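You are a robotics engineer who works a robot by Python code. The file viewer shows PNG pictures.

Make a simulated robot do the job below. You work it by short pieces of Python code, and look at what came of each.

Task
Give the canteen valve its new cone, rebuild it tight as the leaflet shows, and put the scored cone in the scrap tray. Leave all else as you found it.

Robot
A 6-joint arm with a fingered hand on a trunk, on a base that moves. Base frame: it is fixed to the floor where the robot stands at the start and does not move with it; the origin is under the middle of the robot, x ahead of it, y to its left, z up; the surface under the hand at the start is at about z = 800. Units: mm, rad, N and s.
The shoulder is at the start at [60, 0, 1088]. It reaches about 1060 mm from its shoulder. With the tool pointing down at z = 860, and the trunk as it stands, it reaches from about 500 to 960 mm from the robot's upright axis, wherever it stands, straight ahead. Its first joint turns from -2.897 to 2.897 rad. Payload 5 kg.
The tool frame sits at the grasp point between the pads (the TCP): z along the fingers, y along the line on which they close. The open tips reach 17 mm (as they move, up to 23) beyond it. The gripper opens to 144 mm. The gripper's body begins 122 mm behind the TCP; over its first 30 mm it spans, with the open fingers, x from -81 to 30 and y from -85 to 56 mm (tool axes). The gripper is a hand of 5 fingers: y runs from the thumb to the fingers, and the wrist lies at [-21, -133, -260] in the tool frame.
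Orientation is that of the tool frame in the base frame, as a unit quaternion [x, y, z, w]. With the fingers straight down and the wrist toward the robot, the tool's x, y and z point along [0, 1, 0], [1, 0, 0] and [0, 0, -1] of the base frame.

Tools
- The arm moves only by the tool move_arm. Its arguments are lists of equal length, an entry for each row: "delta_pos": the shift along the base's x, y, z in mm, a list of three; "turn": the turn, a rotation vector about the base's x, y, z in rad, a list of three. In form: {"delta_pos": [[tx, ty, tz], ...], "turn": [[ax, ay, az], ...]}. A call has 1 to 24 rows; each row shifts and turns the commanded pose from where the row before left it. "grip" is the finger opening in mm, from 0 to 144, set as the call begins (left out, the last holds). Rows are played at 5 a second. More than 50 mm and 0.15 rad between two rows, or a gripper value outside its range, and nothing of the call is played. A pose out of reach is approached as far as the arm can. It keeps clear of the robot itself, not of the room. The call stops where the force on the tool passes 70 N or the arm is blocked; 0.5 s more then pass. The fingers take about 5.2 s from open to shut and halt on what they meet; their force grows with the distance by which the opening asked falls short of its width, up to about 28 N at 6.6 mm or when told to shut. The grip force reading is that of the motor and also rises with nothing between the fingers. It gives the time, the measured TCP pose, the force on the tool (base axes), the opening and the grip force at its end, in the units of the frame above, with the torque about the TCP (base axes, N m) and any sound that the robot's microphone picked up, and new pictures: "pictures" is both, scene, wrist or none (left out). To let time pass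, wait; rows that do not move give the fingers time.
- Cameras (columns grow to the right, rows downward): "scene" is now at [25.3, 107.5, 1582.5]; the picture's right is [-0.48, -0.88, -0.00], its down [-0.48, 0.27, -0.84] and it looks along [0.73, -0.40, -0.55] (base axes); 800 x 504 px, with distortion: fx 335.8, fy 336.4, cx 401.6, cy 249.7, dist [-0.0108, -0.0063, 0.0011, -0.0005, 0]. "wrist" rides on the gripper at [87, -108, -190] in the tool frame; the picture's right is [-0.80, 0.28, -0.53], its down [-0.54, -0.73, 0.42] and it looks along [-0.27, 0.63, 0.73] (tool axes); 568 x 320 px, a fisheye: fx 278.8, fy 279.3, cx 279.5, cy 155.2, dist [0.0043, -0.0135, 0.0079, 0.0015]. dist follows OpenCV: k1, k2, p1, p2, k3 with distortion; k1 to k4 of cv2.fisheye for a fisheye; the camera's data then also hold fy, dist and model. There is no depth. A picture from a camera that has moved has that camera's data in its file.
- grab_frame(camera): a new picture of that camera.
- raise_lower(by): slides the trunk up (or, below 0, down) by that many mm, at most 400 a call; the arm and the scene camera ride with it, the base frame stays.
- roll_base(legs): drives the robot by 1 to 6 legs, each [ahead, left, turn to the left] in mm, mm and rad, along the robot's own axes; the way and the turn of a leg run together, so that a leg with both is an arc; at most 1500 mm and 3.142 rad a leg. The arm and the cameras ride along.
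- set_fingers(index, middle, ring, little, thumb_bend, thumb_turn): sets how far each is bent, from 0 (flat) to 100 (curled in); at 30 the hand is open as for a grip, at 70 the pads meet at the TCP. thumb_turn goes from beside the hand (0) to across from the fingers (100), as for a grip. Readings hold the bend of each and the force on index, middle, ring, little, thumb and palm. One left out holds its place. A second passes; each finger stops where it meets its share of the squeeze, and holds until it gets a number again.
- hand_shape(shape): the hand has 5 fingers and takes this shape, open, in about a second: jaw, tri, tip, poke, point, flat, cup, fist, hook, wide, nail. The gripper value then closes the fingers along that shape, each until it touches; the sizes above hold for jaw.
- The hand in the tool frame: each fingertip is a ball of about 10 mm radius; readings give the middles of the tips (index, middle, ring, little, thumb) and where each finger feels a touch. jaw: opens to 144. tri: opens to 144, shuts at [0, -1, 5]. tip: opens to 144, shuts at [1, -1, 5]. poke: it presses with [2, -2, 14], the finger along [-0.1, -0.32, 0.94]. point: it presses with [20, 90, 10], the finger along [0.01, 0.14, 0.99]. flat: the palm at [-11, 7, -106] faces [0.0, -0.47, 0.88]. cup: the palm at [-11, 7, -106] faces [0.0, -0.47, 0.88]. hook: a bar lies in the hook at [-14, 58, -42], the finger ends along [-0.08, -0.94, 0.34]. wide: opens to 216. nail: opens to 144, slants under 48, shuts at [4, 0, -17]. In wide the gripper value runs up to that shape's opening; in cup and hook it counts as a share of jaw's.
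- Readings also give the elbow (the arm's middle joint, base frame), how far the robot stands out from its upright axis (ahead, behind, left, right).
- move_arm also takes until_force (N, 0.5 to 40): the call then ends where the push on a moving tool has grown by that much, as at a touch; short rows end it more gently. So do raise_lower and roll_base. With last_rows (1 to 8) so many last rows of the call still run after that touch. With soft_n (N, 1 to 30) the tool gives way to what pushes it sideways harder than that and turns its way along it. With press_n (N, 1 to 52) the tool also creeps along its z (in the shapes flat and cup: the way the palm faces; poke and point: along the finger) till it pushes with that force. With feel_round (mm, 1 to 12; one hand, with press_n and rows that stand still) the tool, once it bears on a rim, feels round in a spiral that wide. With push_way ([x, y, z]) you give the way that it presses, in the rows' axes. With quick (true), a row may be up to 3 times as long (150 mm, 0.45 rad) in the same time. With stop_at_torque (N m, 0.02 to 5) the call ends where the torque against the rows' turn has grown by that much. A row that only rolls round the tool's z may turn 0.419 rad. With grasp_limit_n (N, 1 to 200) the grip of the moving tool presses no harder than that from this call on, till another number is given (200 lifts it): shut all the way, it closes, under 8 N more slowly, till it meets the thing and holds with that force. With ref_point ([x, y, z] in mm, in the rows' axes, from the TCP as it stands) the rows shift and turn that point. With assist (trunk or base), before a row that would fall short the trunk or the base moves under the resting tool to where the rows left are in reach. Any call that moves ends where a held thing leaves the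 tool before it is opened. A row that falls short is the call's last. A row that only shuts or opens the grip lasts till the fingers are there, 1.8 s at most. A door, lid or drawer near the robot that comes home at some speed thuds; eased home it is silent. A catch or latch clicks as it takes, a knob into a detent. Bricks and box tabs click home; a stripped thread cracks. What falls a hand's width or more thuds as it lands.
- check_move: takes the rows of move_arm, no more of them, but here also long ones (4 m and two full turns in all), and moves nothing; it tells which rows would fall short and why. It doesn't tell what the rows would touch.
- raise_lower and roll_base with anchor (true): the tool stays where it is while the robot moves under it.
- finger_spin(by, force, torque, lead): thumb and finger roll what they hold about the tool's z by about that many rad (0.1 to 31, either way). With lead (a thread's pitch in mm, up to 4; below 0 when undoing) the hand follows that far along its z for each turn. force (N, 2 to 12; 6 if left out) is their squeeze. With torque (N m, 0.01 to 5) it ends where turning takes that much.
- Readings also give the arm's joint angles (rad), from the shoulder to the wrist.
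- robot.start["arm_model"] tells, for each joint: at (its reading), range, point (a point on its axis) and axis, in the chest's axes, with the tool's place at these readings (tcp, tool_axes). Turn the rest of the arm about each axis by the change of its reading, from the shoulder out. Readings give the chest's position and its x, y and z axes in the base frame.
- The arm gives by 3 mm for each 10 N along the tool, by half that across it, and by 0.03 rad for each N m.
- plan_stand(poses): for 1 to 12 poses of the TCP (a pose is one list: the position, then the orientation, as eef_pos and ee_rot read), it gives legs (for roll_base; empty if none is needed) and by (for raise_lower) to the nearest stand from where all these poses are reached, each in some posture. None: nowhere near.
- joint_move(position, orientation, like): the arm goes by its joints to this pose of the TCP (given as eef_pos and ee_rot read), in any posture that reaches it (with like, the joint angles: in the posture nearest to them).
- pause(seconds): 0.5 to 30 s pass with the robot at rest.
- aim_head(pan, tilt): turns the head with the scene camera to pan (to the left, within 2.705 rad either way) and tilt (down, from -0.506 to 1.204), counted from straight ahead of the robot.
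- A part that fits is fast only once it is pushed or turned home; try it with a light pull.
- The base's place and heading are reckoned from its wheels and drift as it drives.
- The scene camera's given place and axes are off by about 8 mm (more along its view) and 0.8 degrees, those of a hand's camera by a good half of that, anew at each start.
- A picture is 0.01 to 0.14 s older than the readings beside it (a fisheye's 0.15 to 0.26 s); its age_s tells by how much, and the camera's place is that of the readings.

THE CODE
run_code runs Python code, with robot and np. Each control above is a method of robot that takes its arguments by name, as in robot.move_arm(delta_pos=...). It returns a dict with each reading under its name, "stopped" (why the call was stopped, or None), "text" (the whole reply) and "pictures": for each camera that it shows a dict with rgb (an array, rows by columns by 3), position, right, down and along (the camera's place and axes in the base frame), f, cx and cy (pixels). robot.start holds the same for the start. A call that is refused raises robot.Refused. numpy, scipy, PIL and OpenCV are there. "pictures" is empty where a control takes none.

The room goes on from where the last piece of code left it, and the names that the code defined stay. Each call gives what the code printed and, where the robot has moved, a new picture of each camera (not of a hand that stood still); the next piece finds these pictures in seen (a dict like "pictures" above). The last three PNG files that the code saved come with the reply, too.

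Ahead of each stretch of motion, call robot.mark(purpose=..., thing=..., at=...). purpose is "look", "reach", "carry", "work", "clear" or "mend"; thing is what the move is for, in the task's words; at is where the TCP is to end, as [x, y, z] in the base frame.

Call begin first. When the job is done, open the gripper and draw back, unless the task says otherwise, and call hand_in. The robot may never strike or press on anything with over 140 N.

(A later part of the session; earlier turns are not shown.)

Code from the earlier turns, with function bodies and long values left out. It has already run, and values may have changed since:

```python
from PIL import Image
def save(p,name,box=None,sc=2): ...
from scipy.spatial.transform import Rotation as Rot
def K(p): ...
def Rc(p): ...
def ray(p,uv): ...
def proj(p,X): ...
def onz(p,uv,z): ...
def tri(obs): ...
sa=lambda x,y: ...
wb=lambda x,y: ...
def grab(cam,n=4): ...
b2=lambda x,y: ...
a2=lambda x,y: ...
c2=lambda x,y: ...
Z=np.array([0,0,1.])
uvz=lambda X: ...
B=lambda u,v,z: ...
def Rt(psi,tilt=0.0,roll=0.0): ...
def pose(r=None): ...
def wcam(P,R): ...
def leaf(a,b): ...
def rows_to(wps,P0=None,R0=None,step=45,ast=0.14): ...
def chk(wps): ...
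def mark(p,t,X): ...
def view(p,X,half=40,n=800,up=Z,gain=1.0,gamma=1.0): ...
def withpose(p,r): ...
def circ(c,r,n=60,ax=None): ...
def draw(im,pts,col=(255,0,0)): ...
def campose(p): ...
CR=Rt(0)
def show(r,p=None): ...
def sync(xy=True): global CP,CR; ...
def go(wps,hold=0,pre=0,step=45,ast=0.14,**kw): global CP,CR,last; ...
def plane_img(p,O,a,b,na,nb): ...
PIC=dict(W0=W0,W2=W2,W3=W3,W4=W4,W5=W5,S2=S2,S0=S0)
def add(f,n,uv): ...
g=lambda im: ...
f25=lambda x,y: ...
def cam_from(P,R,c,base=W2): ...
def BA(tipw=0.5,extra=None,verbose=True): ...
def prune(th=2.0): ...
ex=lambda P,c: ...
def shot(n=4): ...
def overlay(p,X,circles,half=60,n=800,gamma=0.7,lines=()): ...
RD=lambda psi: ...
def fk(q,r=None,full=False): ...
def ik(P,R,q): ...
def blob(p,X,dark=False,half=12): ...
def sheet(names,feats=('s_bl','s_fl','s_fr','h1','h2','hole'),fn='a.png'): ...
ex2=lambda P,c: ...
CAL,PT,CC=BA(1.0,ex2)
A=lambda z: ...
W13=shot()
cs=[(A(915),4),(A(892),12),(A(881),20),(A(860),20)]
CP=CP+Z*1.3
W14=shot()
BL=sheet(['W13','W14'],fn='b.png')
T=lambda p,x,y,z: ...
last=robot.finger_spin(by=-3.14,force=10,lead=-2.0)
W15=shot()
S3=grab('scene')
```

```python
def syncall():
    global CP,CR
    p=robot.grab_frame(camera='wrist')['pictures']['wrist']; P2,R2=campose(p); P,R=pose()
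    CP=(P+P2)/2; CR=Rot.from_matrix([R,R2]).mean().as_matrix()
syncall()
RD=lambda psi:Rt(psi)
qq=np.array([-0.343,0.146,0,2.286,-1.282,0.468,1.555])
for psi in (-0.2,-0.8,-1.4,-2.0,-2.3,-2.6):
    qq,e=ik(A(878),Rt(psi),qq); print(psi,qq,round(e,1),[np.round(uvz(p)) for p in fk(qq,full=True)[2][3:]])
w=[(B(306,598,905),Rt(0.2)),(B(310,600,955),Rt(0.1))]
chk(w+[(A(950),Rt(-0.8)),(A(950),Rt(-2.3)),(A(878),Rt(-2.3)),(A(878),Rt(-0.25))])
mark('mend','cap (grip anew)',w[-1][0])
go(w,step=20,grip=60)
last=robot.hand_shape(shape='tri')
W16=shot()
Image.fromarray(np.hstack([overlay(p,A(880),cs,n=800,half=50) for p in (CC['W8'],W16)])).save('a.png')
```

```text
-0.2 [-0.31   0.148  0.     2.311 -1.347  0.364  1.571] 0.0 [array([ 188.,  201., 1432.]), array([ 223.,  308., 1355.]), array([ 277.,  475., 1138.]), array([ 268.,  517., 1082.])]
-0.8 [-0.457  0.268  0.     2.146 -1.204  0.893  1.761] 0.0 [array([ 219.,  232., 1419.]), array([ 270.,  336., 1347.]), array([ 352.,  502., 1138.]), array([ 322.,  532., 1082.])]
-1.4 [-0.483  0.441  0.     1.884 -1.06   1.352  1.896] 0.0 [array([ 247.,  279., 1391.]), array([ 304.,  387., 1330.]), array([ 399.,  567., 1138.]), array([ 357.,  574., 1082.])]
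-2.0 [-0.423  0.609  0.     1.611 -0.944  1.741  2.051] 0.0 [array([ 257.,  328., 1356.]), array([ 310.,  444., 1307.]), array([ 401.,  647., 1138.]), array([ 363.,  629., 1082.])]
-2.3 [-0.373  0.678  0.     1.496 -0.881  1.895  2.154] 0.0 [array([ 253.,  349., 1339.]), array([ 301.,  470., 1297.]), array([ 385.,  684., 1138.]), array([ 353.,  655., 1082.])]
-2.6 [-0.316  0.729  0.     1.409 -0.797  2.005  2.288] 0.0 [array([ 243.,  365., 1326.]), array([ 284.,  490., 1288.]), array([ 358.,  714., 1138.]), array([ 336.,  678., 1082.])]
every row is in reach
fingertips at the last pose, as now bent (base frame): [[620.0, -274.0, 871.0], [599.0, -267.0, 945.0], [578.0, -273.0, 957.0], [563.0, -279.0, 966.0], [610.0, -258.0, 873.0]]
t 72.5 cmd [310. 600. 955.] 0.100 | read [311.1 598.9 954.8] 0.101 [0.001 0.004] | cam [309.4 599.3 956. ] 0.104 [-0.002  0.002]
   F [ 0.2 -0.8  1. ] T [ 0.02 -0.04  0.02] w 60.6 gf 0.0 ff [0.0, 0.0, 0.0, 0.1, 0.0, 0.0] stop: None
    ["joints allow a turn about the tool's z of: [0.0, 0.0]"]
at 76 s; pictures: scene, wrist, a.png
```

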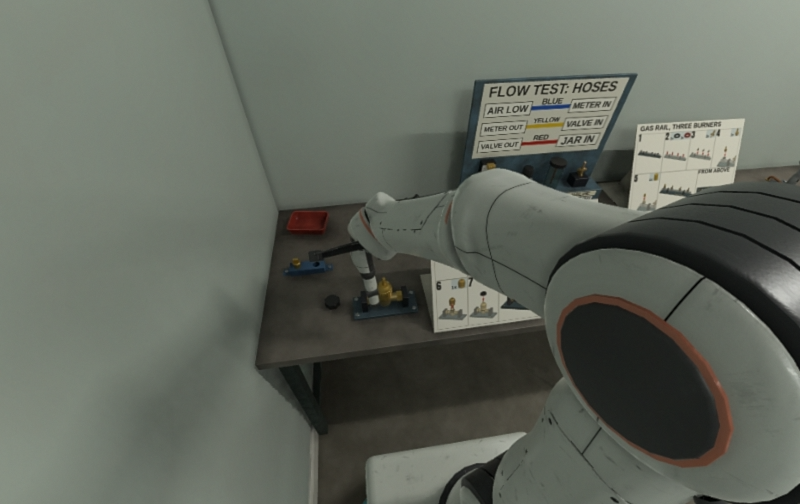

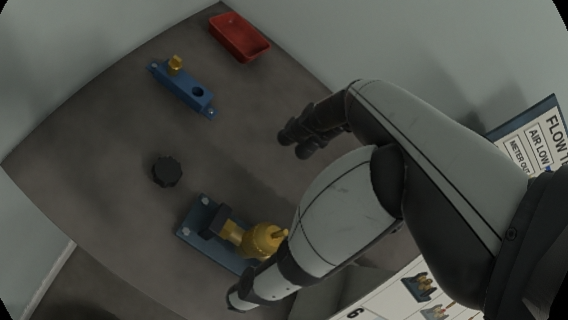

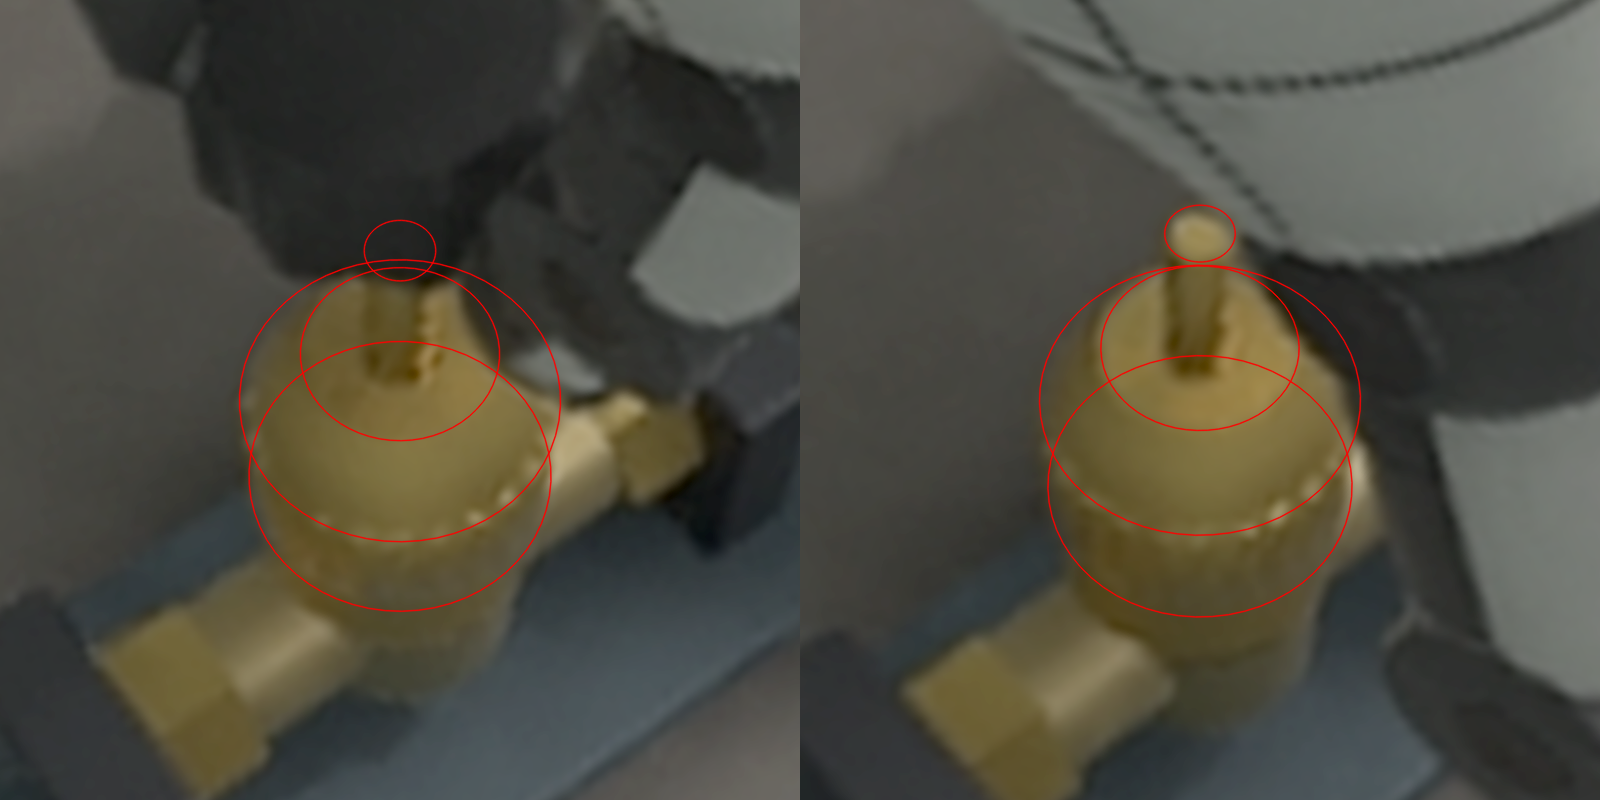

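```python
def at(u,v,z,psi,off=(0,0)):
    R=Rt(psi); return (B(u,v,z)-R@np.array([off[0],off[1],0.]),R)
AXU,AXV=270.6,610.2
OFF=(0,0.5)
mark('reach','cap',A(877))
go([(B(295,606,950),Rt(-1.3)),at(AXU,AXV,942,-2.2,OFF)],grip=56,ast=0.14)
W17=shot()
go([at(AXU,AXV,876,-2.2,OFF)],step=15)
W18=shot()
Image.fromarray(np.hstack([overlay(p,A(880),cs,n=800,half=60,lines=[(T(p,0,-40,5),T(p,0,40,5)),(T(p,0,0,-40),T(p,0,0,5))]) for p in (W17,W18)])).save('a.png')
PIC.update(W16=W16,W17=W17,W18=W18)
PT['s_br']=PT['s_fr']+PT['s_bl']-PT['s_fl']
BL=sheet(['W16','W17','W18'],('s_bl','s_fl','s_fr','s_br','h1','h2','hole'),fn='b.png')
```

```text
t 81.0 cmd [271.  610.5 942. ] -2.200 | read [270.4 609.8 942.9] -2.200 [-0.    -0.004] | cam [270.8 610.6 942.9] -2.198 [ 0.002 -0.004]
   F [-0.4  0.   1. ] T [ 0.04 -0.    0.02] w 56.7 gf 0.0 ff [0.0, 0.0, 0.1, 0.0, 0.1, 0.1] stop: None
    ["joints allow a turn about the tool's z of: [1.396, -2.094]"]
t 82.4 cmd [271.  610.5 876. ] -2.200 | read [270.5 611.3 876.5] -2.199 [-0.003 -0.006] | cam [269.  609.2 877.2] -2.197 [-0.002 -0.005]
   F [ 0.8 -0.2 -0.7] T [ 0.04  0.01 -0.03] w 56.7 gf 0.0 ff [0.0, 0.1, 0.0, 0.0, 0.1, 0.1] stop: None
    ["joints allow a turn about the tool's z of: [1.396, -2.269]"]
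at 82 s; pictures: scene, wrist, a.png, b.png
```

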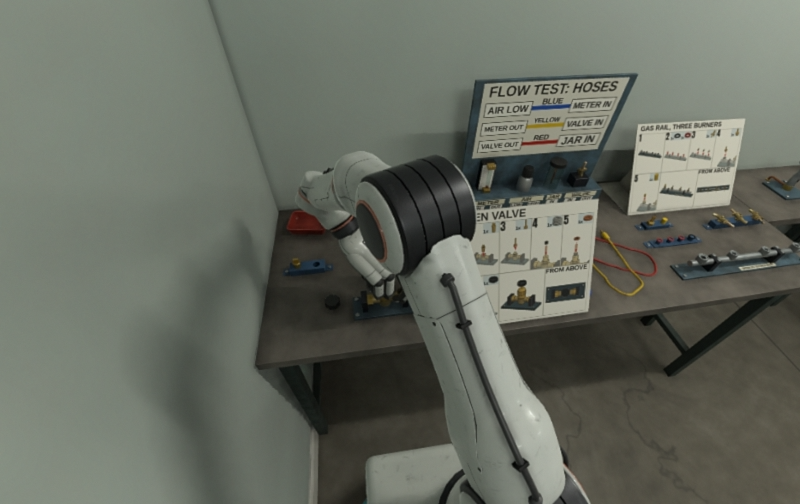

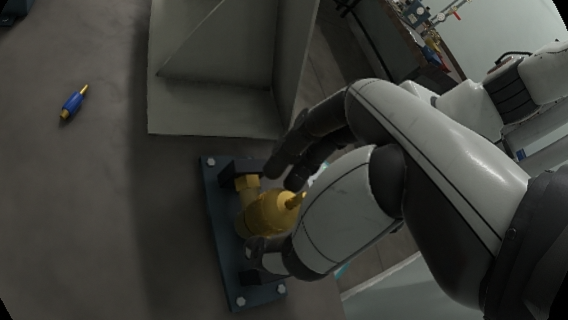

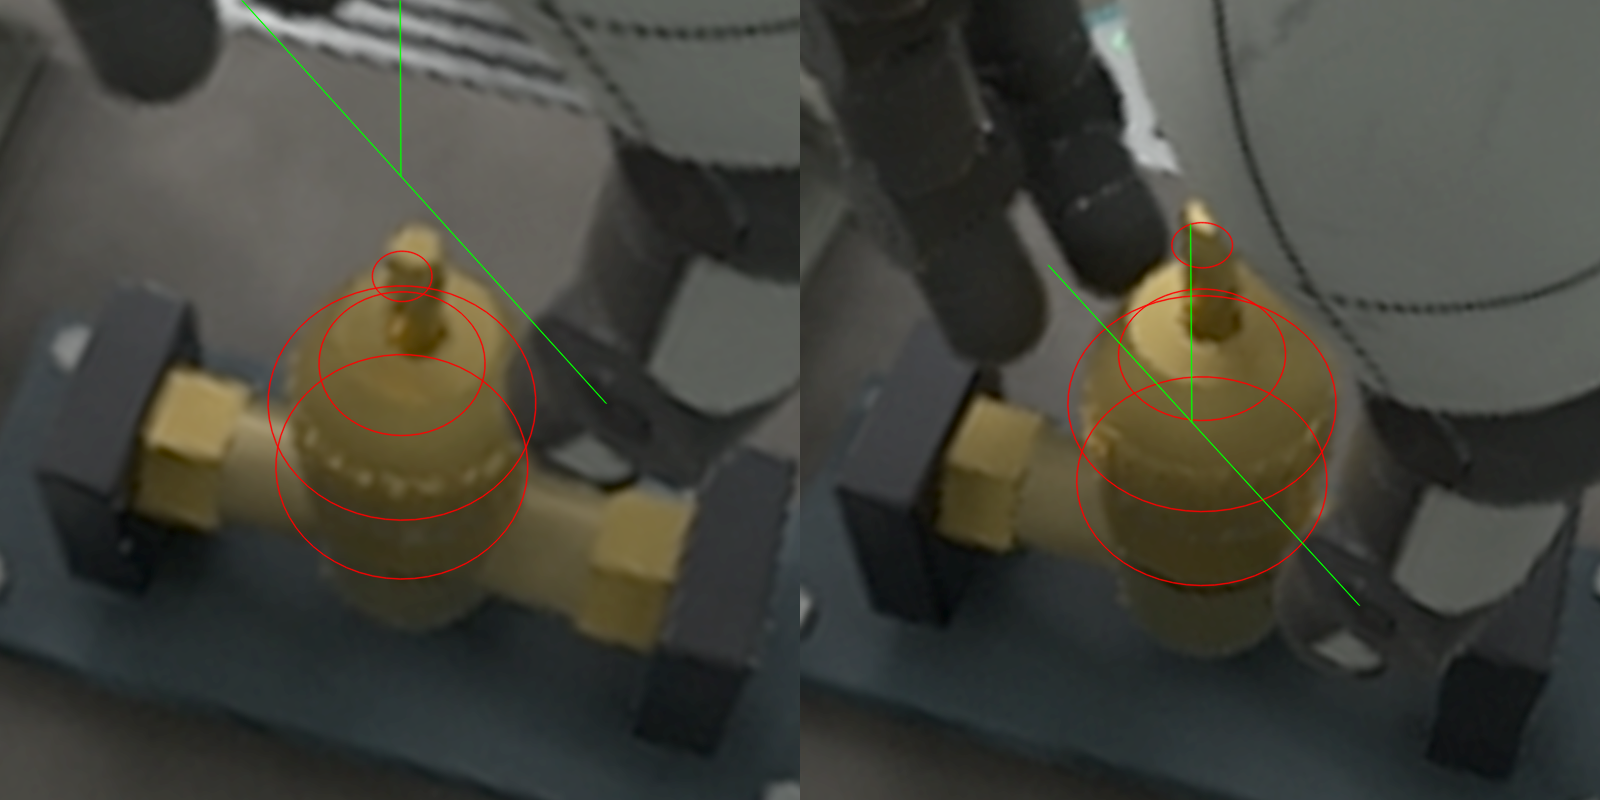

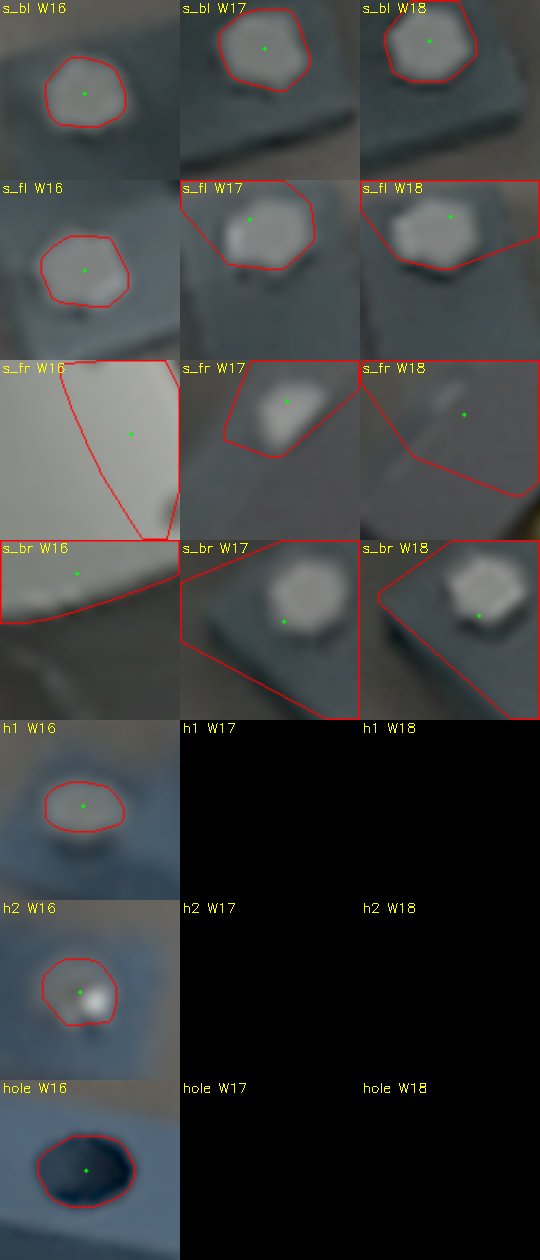

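```python
for f in ('s_bl','s_fl','h1','h2','hole'): add(f,'W16',BL[f,'W16'])
def sh(f,n,x,y): add(f,n,view(PIC[n],PT[f],11,120)[1]((x%180)/1.5,(y%180)/1.5))
sh('s_bl','W17',265,47); sh('s_bl','W18',430,42); sh('s_fl','W17',275,230); sh('s_fl','W18',437,230); sh('s_br','W17',307,594); sh('s_br','W18',487,586)
add('spin','W17',view(W17,A(880)+B(.4,.3,0),60,800)[1](415,247)) if False else None
add('spin','W17',view(W17,A(880),60,800)[1](415,247))
add('spin','W16',view(W16,B(271,610.5,880),50,800)[1](399,238))
ex3=lambda P,c:np.r_[ex(P,c),(P['s_br']-(P['s_fr']+P['s_bl']-P['s_fl']))/0.3,(P['lfoot'][2]-801)/2.0]
CAL,PT,CC=BA(1.0,ex3)
print(uvz((PT['s_bl']+PT['s_fr'])/2))
for n in PIC:
    if n[0]=='W': print(n,np.round(uvz(CC[n]['position']-cam_from(PIC[n]['P'],PIC[n]['R'],CAL)['position']),1),end='; ')
```

```text
cal [-2.346 -7.818 -7.293  0.002 -0.003 -0.004] sd [0.597 0.674 0.751 0.002 0.001 0.001] rms 0.5497575901104783
  knob [272.2 607.2 925.8] [0.4 0.5 1. ]
  s_bl [348.  631.6 813.2] [0.3 0.3 0.8]
  s_fl [346.9 581.2 812.9] [0.3 0.3 0.8]
  s_fr [197.3 583.8 813. ] [0.4 0.4 0.8]
  h1 [547.1 764.  804.7] [0.9 0.6 1.1]
  h2 [422.  765.3 804.6] [0.6 0.7 1.1]
  hole [457.5 765.1 820.8] [0.7 0.7 1.1]
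  tang [511.5 763.6 852. ] [1.1 0.8 1.3]
  corner [ 600.4 1057.9  799.9] [2.9 1.5 2. ]
  lfoot [160.5 700.1 801.4] [0.6 1.1 1.1]
  s_br [198.2 633.9 813.4] [0.5 0.4 0.9]
  spin [272.1 607.7 917.3] [0.4 0.4 0.9]
 tips [array([-0.1, -0.6]), array([1.2, 0.3]), array([ 0.8, -0.5]), array([ 0.1, -0.5]), array([-0.4,  0.6]), array([-0.7,  0.2])]
[272.679 607.662 813.104]
W0 [ 3.1  4.4 -0.2]; W2 [ 0.1  0.3 -0. ]; W3 [-0.4 -0.4  0. ]; W4 [ 0.2 -0.1 -0.2]; W5 [ 0.3 -0.5  0.5]; W6 [0.2 0.1 0.4]; W8 [ 0.  -0.2  0. ]; W9 [-0.4  0.3 -0.1]; W11 [-0.4  0.6 -1.1]; W12 [ 0.3 -0.3  0.5]; W13 [-0.6  0.7  0.5]; W14 [ 0.2 -0.6 -0.2]; W16 [-0.1  0.1 -0. ]; W17 [-0.4 -0.3 -0.2]; W18 [ 0.5  0.5 -0.1];
at 82 s; pictures: none, as the robot has not moved
```

```python
AXU,AXV=272.4,607.6
cs=[(A(917.3),4),(A(895),12),(A(884),19.5),(A(863),19.5)]
mark('reach','cap',A(878))
go([at(AXU,AXV,878,-2.2,OFF)],step=2,hold=6,grip=20,grasp_limit_n=26)
print(last['fingertips'])
W19=shot()
Image.fromarray(np.hstack([overlay(p,A(880),cs,n=600,half=50) for p in (CC['W12'],CC['W14'],W19)])).save('a.png')
```

```text
t 84.3 cmd [272.8 607.9 878. ] -2.200 | read [273.4 608.4 878.9] -2.197 [-0.    -0.002] | cam [272.5 607.8 877.3] -2.197 [ 0.    -0.004]
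   F [ 4.   2.7 -0.5] T [-0.01  0.    0.02] w 33.4 gf 27.0 ff [9.4, 9.3, 0.0, 0.1, 22.8, 0.0] stop: None
    ['mean force: [3.34, -0.46, -0.22]', 'touch: [[7.9, 18.4, 5.1], [-9.8, 16.6, 4.8], -, -, [0.7, -19.1, 4.6]]', "joints allow a turn about the tool's z of: [1.396, -2.269]"]
[[12.7, 23.8, 4.6], [-13.8, 24.0, 3.4], [-36.8, -7.5, -91.3], [-51.0, -8.3, -99.7], [-0.2, -26.9, 3.7]]
at 84 s; pictures: scene, wrist, a.png
```

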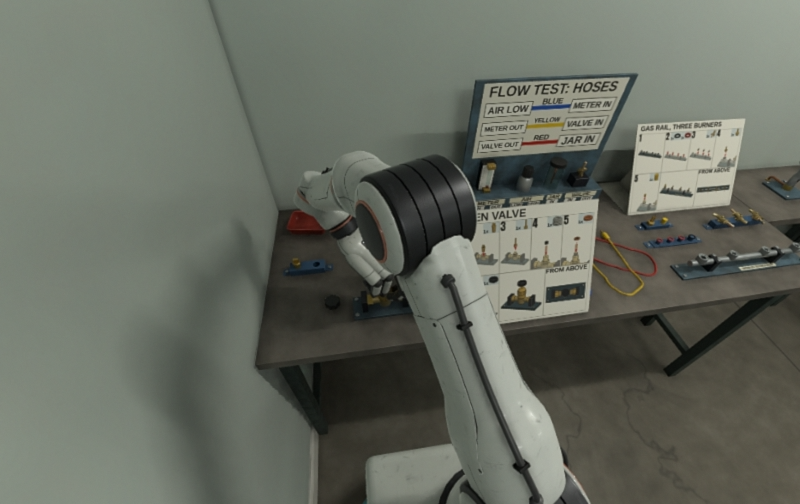

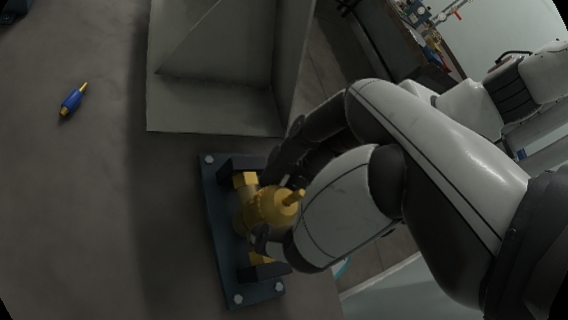

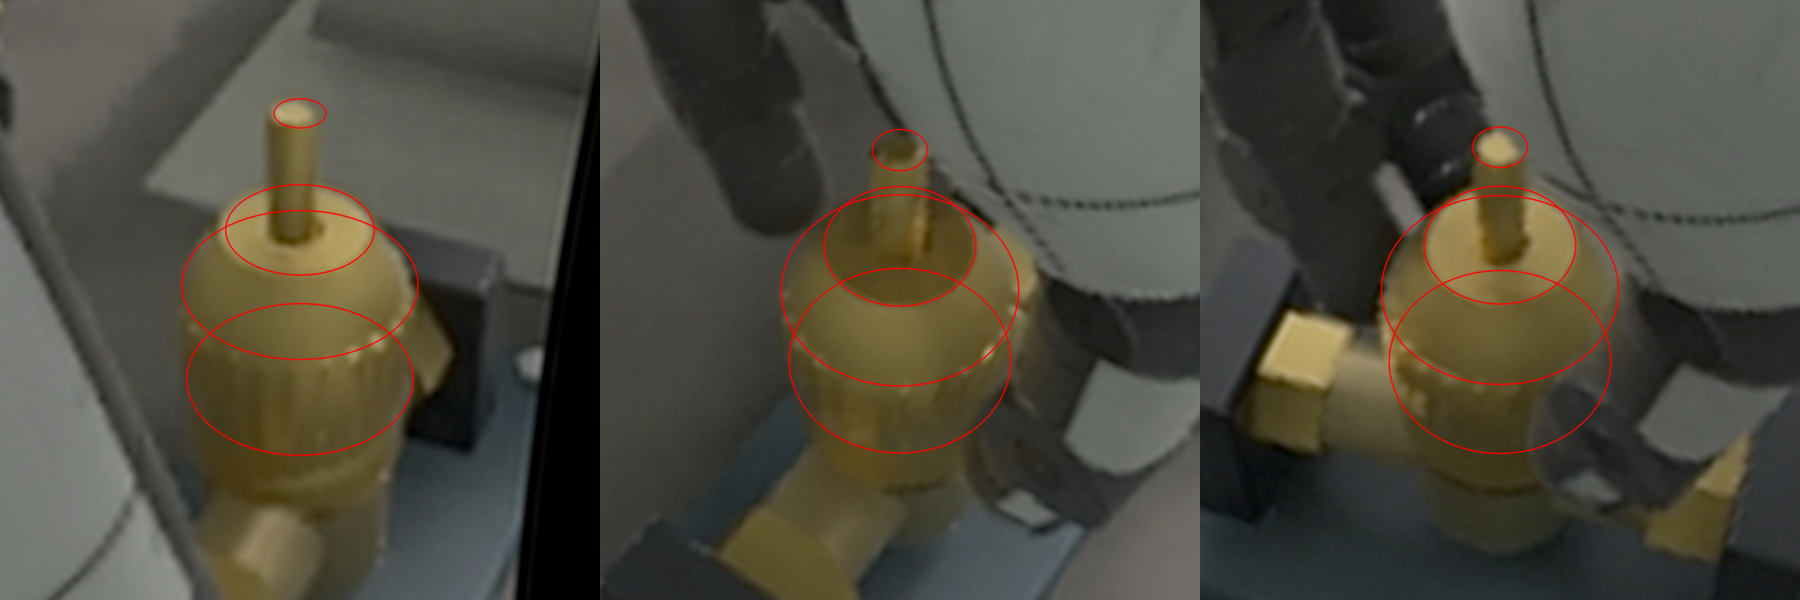

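```python
OFF=(0,1.5)
def arc(p0,p1,z0,z1,da=0.14,off=None):
    n=int(np.ceil(abs(p1-p0)/da)); return [at(AXU,AXV,z0+(z1-z0)*i/n,p0+(p1-p0)*i/n,off or OFF) for i in range(1,n+1)]
mark('work','cap (unscrew)',A(879))
go(arc(-2.2,-1.9,878,878.1,0.06),ast=0.149,stop_at_torque=1.5)
print(last['fingertips'])
W20=shot()
Image.fromarray(np.hstack([overlay(p,A(880),cs[:2],n=800,half=50) for p in (W19,W20)])).save('a.png')
```

```text
t 85.9 cmd [273.8 608.1 878.1] -1.900 | read [275.6 607.6 878.5] -1.910 [ 0.001 -0.002] | cam [273.5 606.8 879.2] -1.909 [ 0.003 -0.006]
   F [ 0.7 -2.4 -1. ] T [ 0.08 -0.05 -0.35] w 32.1 gf 26.4 ff [10.9, 14.2, 0.0, 0.0, 22.5, 0.0] stop: None
    ['touch: [[10.0, 17.8, 4.4], [-9.0, 17.8, 3.9], -, -, [3.7, -17.6, 3.8]]', "joints allow a turn about the tool's z of: [1.571, -1.92]"]
[[13.4, 25.1, 5.3], [-13.4, 23.2, 4.1], [-36.3, -5.5, -92.4], [-52.4, -7.2, -100.0], [5.3, -25.8, 4.7]]
at 86 s; pictures: scene, wrist, a.png
```

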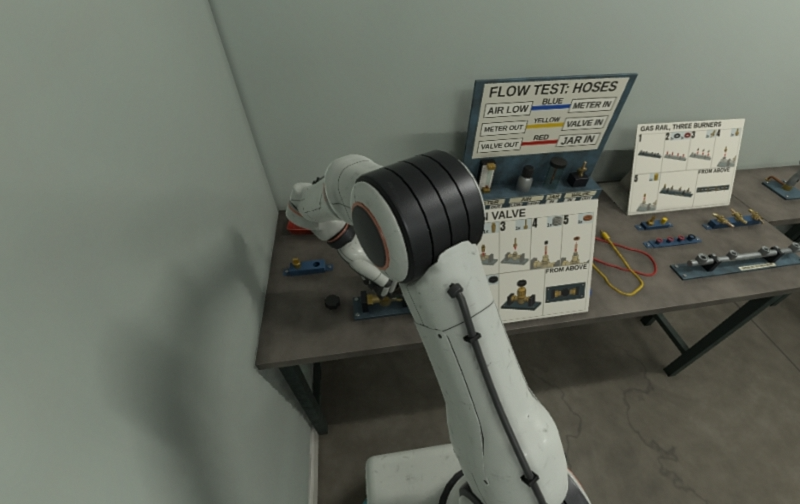

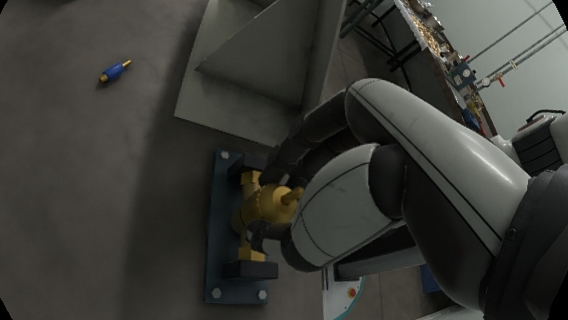

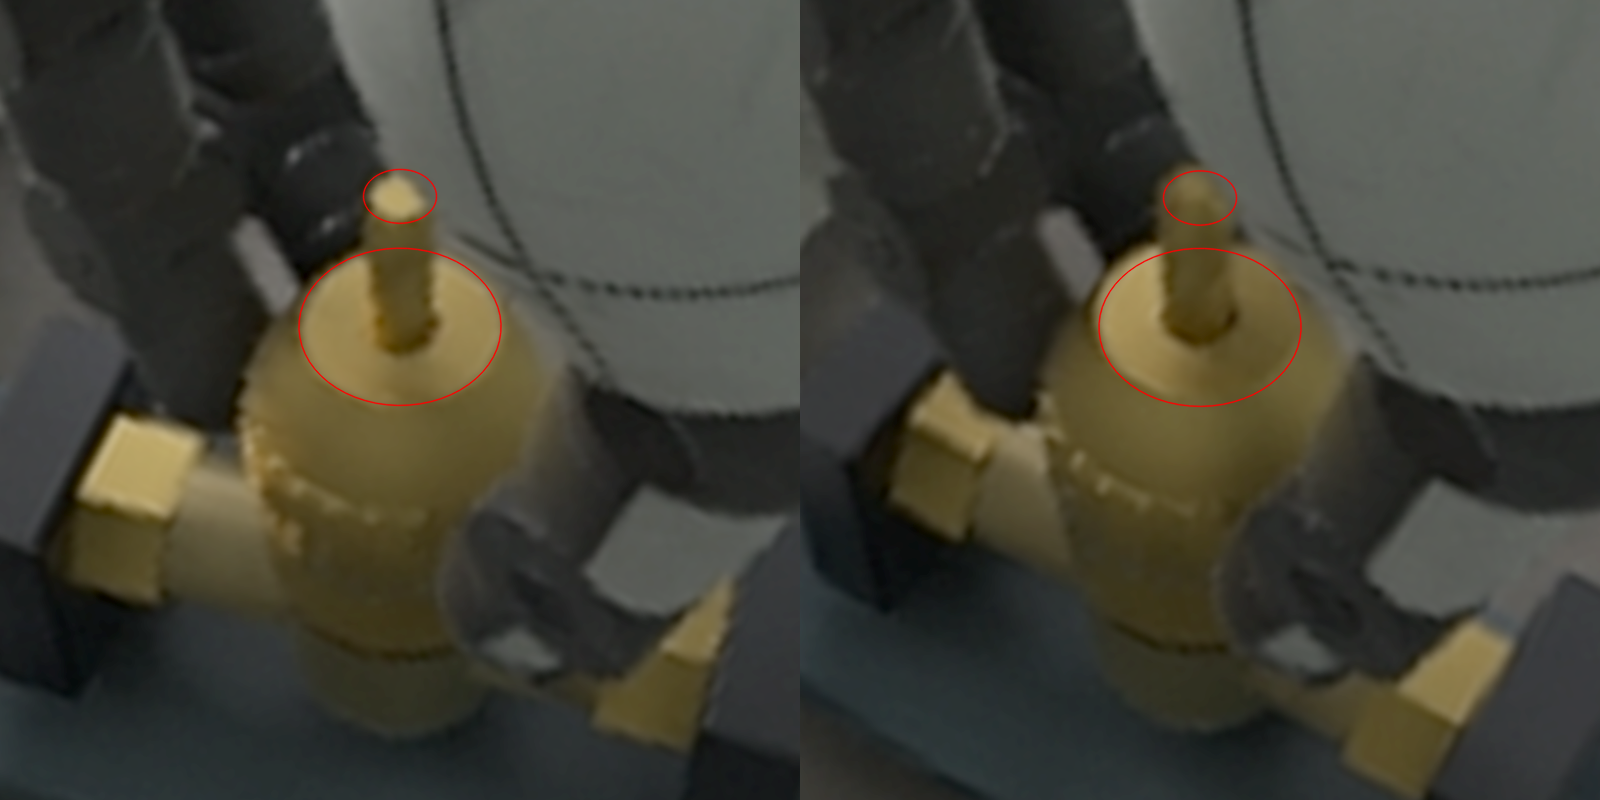

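```python
go(arc(-1.9,-1.66,878.1,878.2,0.06),ast=0.149,stop_at_torque=1.5,grip=0,grasp_limit_n=200)
print(last['fingertips'])
W21=shot()
Image.fromarray(np.hstack([overlay(p,A(880),cs[:2],n=800,half=50) for p in (W20,W21)])).save('a.png')
```

```text
t 87.0 cmd [273.9 607.7 878.2] -1.660 | read [274.2 609.  878.7] -1.661 [-0.004 -0.005] | cam [274.4 609.6 877.1] -1.661 [-0.001 -0.006]
   F [ 0.3  4.4 -0.1] T [-0.02 -0.08  0.01] w 31.6 gf 28.0 ff [12.8, 14.7, 0.0, 0.0, 23.2, 0.1] stop: None
    ['touch: [[7.0, 18.6, 5.4], [-10.7, 17.9, 3.7], -, -, [0.1, -18.5, 4.0]]', "joints allow a turn about the tool's z of: [1.92, -1.745]"]
[[11.4, 23.3, 5.0], [-13.2, 24.9, 4.9], [-36.3, -5.5, -92.4], [-52.4, -7.2, -100.0], [-1.5, -26.0, 3.3]]
at 87 s; pictures: scene, wrist, a.png
```

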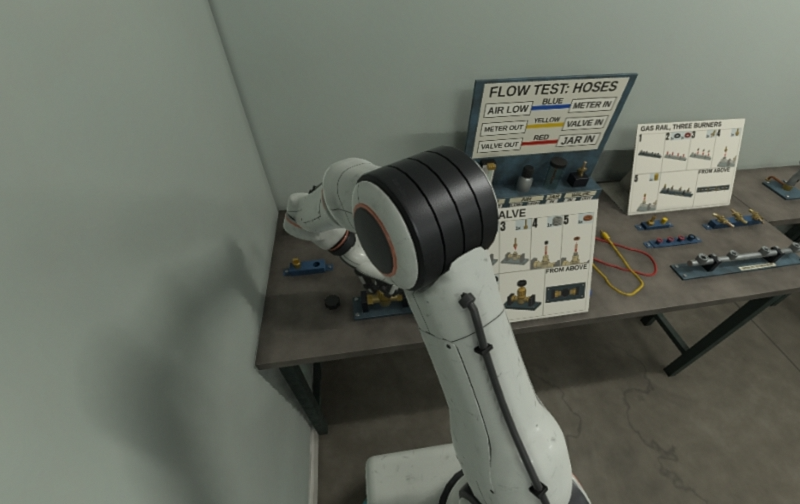

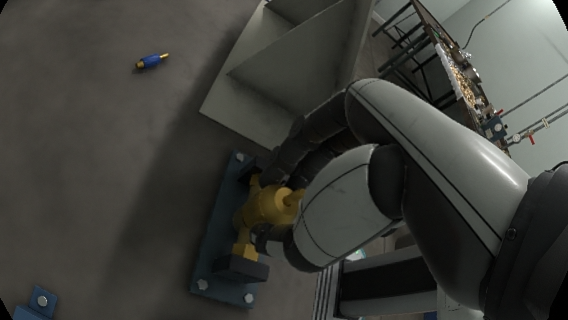

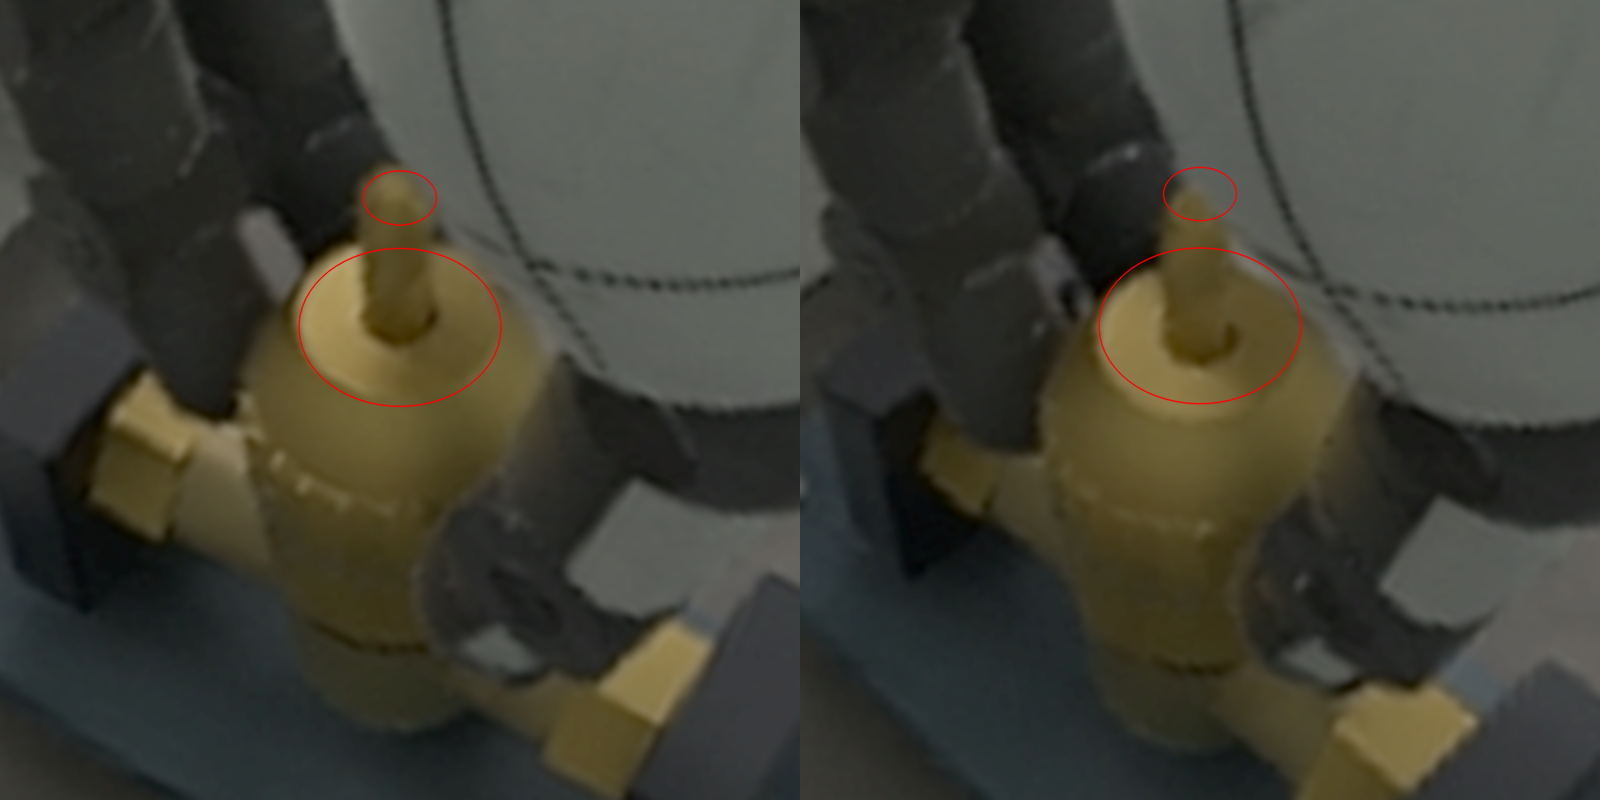

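```python
go(arc(-1.66,-0.3,878.2,880.0),ast=0.149,grip=20,grasp_limit_n=16,hold=2)
W22=shot()
def rollback(p0,p1,z0,z1,grip=50):
    """open, then wind the wrist about the tool's axis"""
    global CP,CR,last
    P1,R1=at(AXU,AXV,z1,p1,OFF)
    return go([(P1,R1)],pre=2,grip=grip,ast=0.149)
rollback(-0.3,-2.5,880,879)
go([],hold=4,grip=20,grasp_limit_n=16)
W23=shot()
go(arc(-2.5,-0.3,879,881.5),ast=0.149,hold=2,stop_at_torque=0.6)
W24=shot()
Image.fromarray(np.hstack([overlay(p,A(880),cs[:2],n=600,half=50) for p in (W22,W23,W24)])).save('a.png')
```

```text
t 90.5 cmd [272.8 606.2 880. ] -0.300 | read [273.7 607.  879.2] -0.300 [0.001 0.003] | cam [273.3 606.1 879. ] -0.299 [-0.002  0.001]
   F [1.8 3.1 0.7] T [-0.05 -0.01 -0.04] w 32.1 gf 16.4 ff [8.3, 8.6, 0.0, 0.1, 11.1, 0.1] stop: None
    ['mean force: [3.66, -0.5, -1.66]', 'touch: [[8.2, 19.1, 5.0], [-9.1, 19.2, 4.2], -, -, [0.4, -17.4, 3.6]]', "joints allow a turn about the tool's z of: [3.316, -0.349]"]
t 95.2 cmd [273.3 608.8 879. ] 3.783 | read [273.7 608.6 878.8] 3.779 [-0.008 -0.   ] | cam [273.8 608.4 878.2] 3.777 [-0.006 -0.001]
   F [ 0.  -1.2  0.1] T [ 0.03 -0.02  0.03] w 51.6 gf 0.1 ff [0.1, 0.0, 0.1, 0.1, 0.0, 0.0] stop: None
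    ["joints allow a turn about the tool's z of: [1.047, -2.443]"]
t 97.2 cmd [273.3 608.8 879. ] 3.783 | read [274.1 608.9 879. ] 3.782 [-0.006  0.002] | cam [271.3 610.  879.3] 3.784 [-0.007 -0.001]
   F [ 1.2  0.9 -0.6] T [ 0.01 -0.03  0.04] w 31.6 gf 16.2 ff [6.4, 5.5, 0.0, 0.0, 13.9, 0.1] stop: None
    ['mean force: [1.07, -0.25, -0.03]', 'touch: [[8.1, 19.2, 5.9], [-10.1, 18.5, 5.0], -, -, [1.1, -18.1, 4.7]]', "joints allow a turn about the tool's z of: [1.047, -2.443]"]
t 100.8 cmd [272.8 606.2 881.5] -0.300 | read [272.3 605.4 880.1] -0.298 [-0.007  0.   ] | cam [274.1 604.8 879.3] -0.297 [-0.008  0.   ]
   F [ 0.8  4.  -3.1] T [-0.04  0.   -0.05] w 30.5 gf 16.2 ff [8.3, 7.0, 0.1, 0.0, 10.7, 0.0] stop: None
    ['mean force: [4.2, -2.23, -2.58]', 'touch: [[7.6, 20.3, 5.6], [-10.1, 19.1, 5.8], -, -, [1.6, -16.8, 4.0]]', "joints allow a turn about the tool's z of: [3.316, -0.349]"]
at 101 s; pictures: scene, wrist, a.png
```

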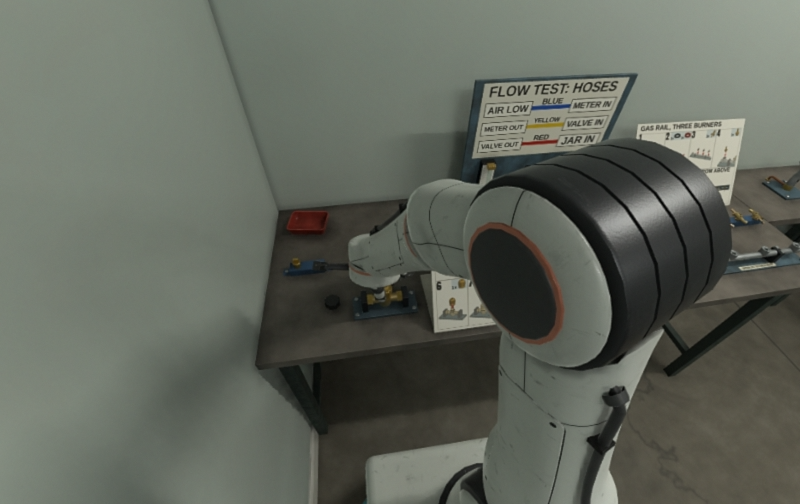

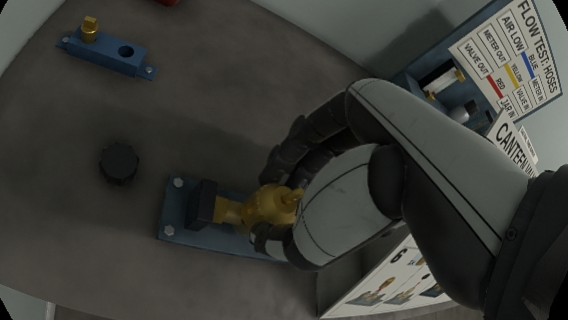

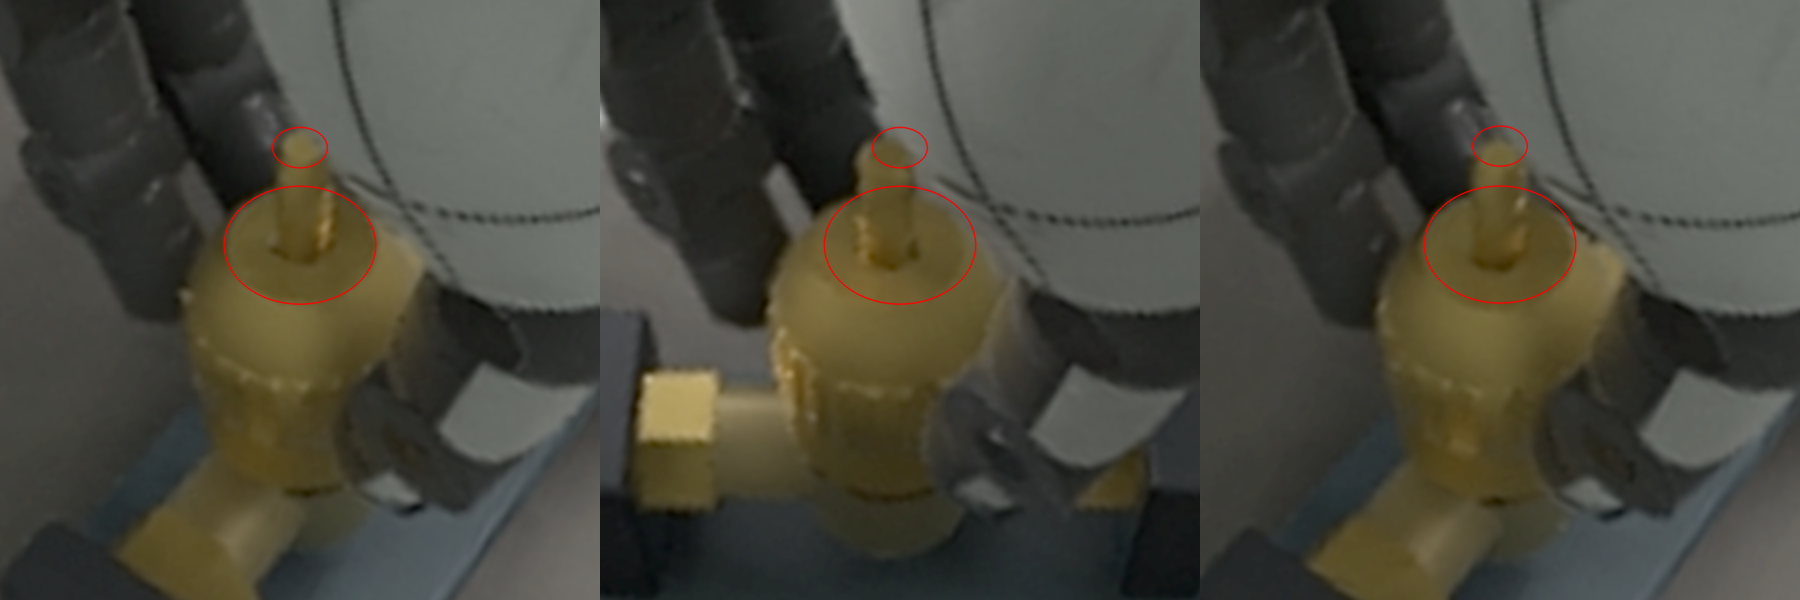

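```python
AXU,AXV=272.7,608.3; OFF=(0,1.2)
turned=4.1; ims=[]
for k in range(2):
    rollback(-0.3,-2.5,0,879.5)
    go([],hold=4,grip=20,grasp_limit_n=16)
    r=go(arc(-2.5,-0.3,879.5,882.5),ast=0.149,hold=3,stop_at_torque=0.6); turned+=2.2
    p=shot(); ims.append(overlay(p,A(880),cs[:2],n=600,half=50))
    if r['stopped'] or r['mean force'][2]>-1.8: break
print(turned)
Image.fromarray(np.hstack(ims)).save('a.png')
```

```text
t 106.5 cmd [273.4 609.3 879.5] 3.783 | read [274.4 608.3 880.7] 3.782 [-0.006 -0.002] | cam [272.7 608.9 880.8] 3.783 [-0.005 -0.001]
   F [ 0.6 -0.2  0. ] T [0.04 0.01 0.  ] w 50.2 gf 0.1 ff [0.1, 0.1, 0.1, 0.0, 0.1, 0.0] stop: None
    ["joints allow a turn about the tool's z of: [1.047, -2.443]"]
t 108.3 cmd [273.4 609.3 879.5] 3.783 | read [273.8 608.2 880.4] 3.784 [-0.006 -0.   ] | cam [272.1 608.8 880.6] 3.786 [-0.004 -0.002]
   F [-1.7 -1.8 -0.5] T [-0.01  0.01  0.05] w 31.1 gf 15.9 ff [7.7, 8.2, 0.0, 0.0, 13.8, 0.0] stop: None
    ['mean force: [-1.4, 0.11, 0.12]', 'touch: [[9.3, 18.6, 5.6], [-11.1, 18.1, 6.2], -, -, [-0.1, -18.4, 4.0]]', "joints allow a turn about the tool's z of: [1.047, -2.443]"]
t 112.2 cmd [273.1 607.2 882.5] -0.300 | read [274.  606.9 881.5] -0.294 [-0.     0.004] | cam [273.7 606.2 882.3] -0.294 [-0.002  0.002]
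   F [-2.   3.6 -4.1] T [-0.01  0.01 -0.04] w 31.1 gf 15.8 ff [7.3, 8.7, 0.1, 0.1, 12.6, 0.0] stop: None
    ['mean force: [1.7, -2.5, -3.63]', 'touch: [[8.6, 19.2, 5.9], [-10.8, 17.9, 5.9], -, -, [1.7, -17.7, 5.4]]', "joints allow a turn about the tool's z of: [3.316, -0.349]"]
t 117.7 cmd [273.4 609.3 879.5] 3.783 | read [272.9 608.9 881.3] 3.779 [-0.01  -0.003] | cam [272.  608.6 880.6] 3.780 [-0.006 -0.002]
   F [ 0.4 -0.4  0.8] T [ 0.08 -0.05 -0.04] w 51.1 gf 0.1 ff [0.0, 0.0, 0.0, 0.0, 0.0, 0.0] stop: None
    ["joints allow a turn about the tool's z of: [1.047, -2.443]"]
t 119.5 cmd [273.4 609.3 879.5] 3.783 | read [272.9 608.7 880.9] 3.783 [-0.008 -0.002] | cam [273.6 608.3 879.5] 3.783 [-0.004 -0.002]
   F [-0.8 -0.9 -0.2] T [ 0.01 -0.01 -0.03] w 31.9 gf 16.2 ff [8.1, 6.8, 0.0, 0.1, 13.5, 0.1] stop: None
    ['mean force: [-0.81, -0.07, 0.24]', 'touch: [[9.8, 16.8, 6.2], [-9.0, 18.6, 4.6], -, -, [-0.7, -19.0, 4.4]]', "joints allow a turn about the tool's z of: [1.047, -2.443]"]
t 123.7 cmd [273.1 607.2 882.5] -0.300 | read [272.3 607.5 881.8] -0.292 [ 0.002 -0.003] | cam [272.9 606.5 882.6] -0.291 [-0.004 -0.002]
   F [ 0.2  3.9 -4.5] T [-0.04 -0.05 -0.03] w 30.9 gf 16.4 ff [8.8, 7.8, 0.0, 0.0, 12.3, 0.1] stop: None
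    ['mean force: [2.75, -2.57, -3.59]', 'touch: [[10.1, 17.8, 5.7], [-7.3, 20.0, 5.2], -, -, [-1.6, -17.7, 4.0]]', "joints allow a turn about the tool's z of: [3.316, -0.349]"]
8.5
at 124 s; pictures: scene, wrist, a.png
```

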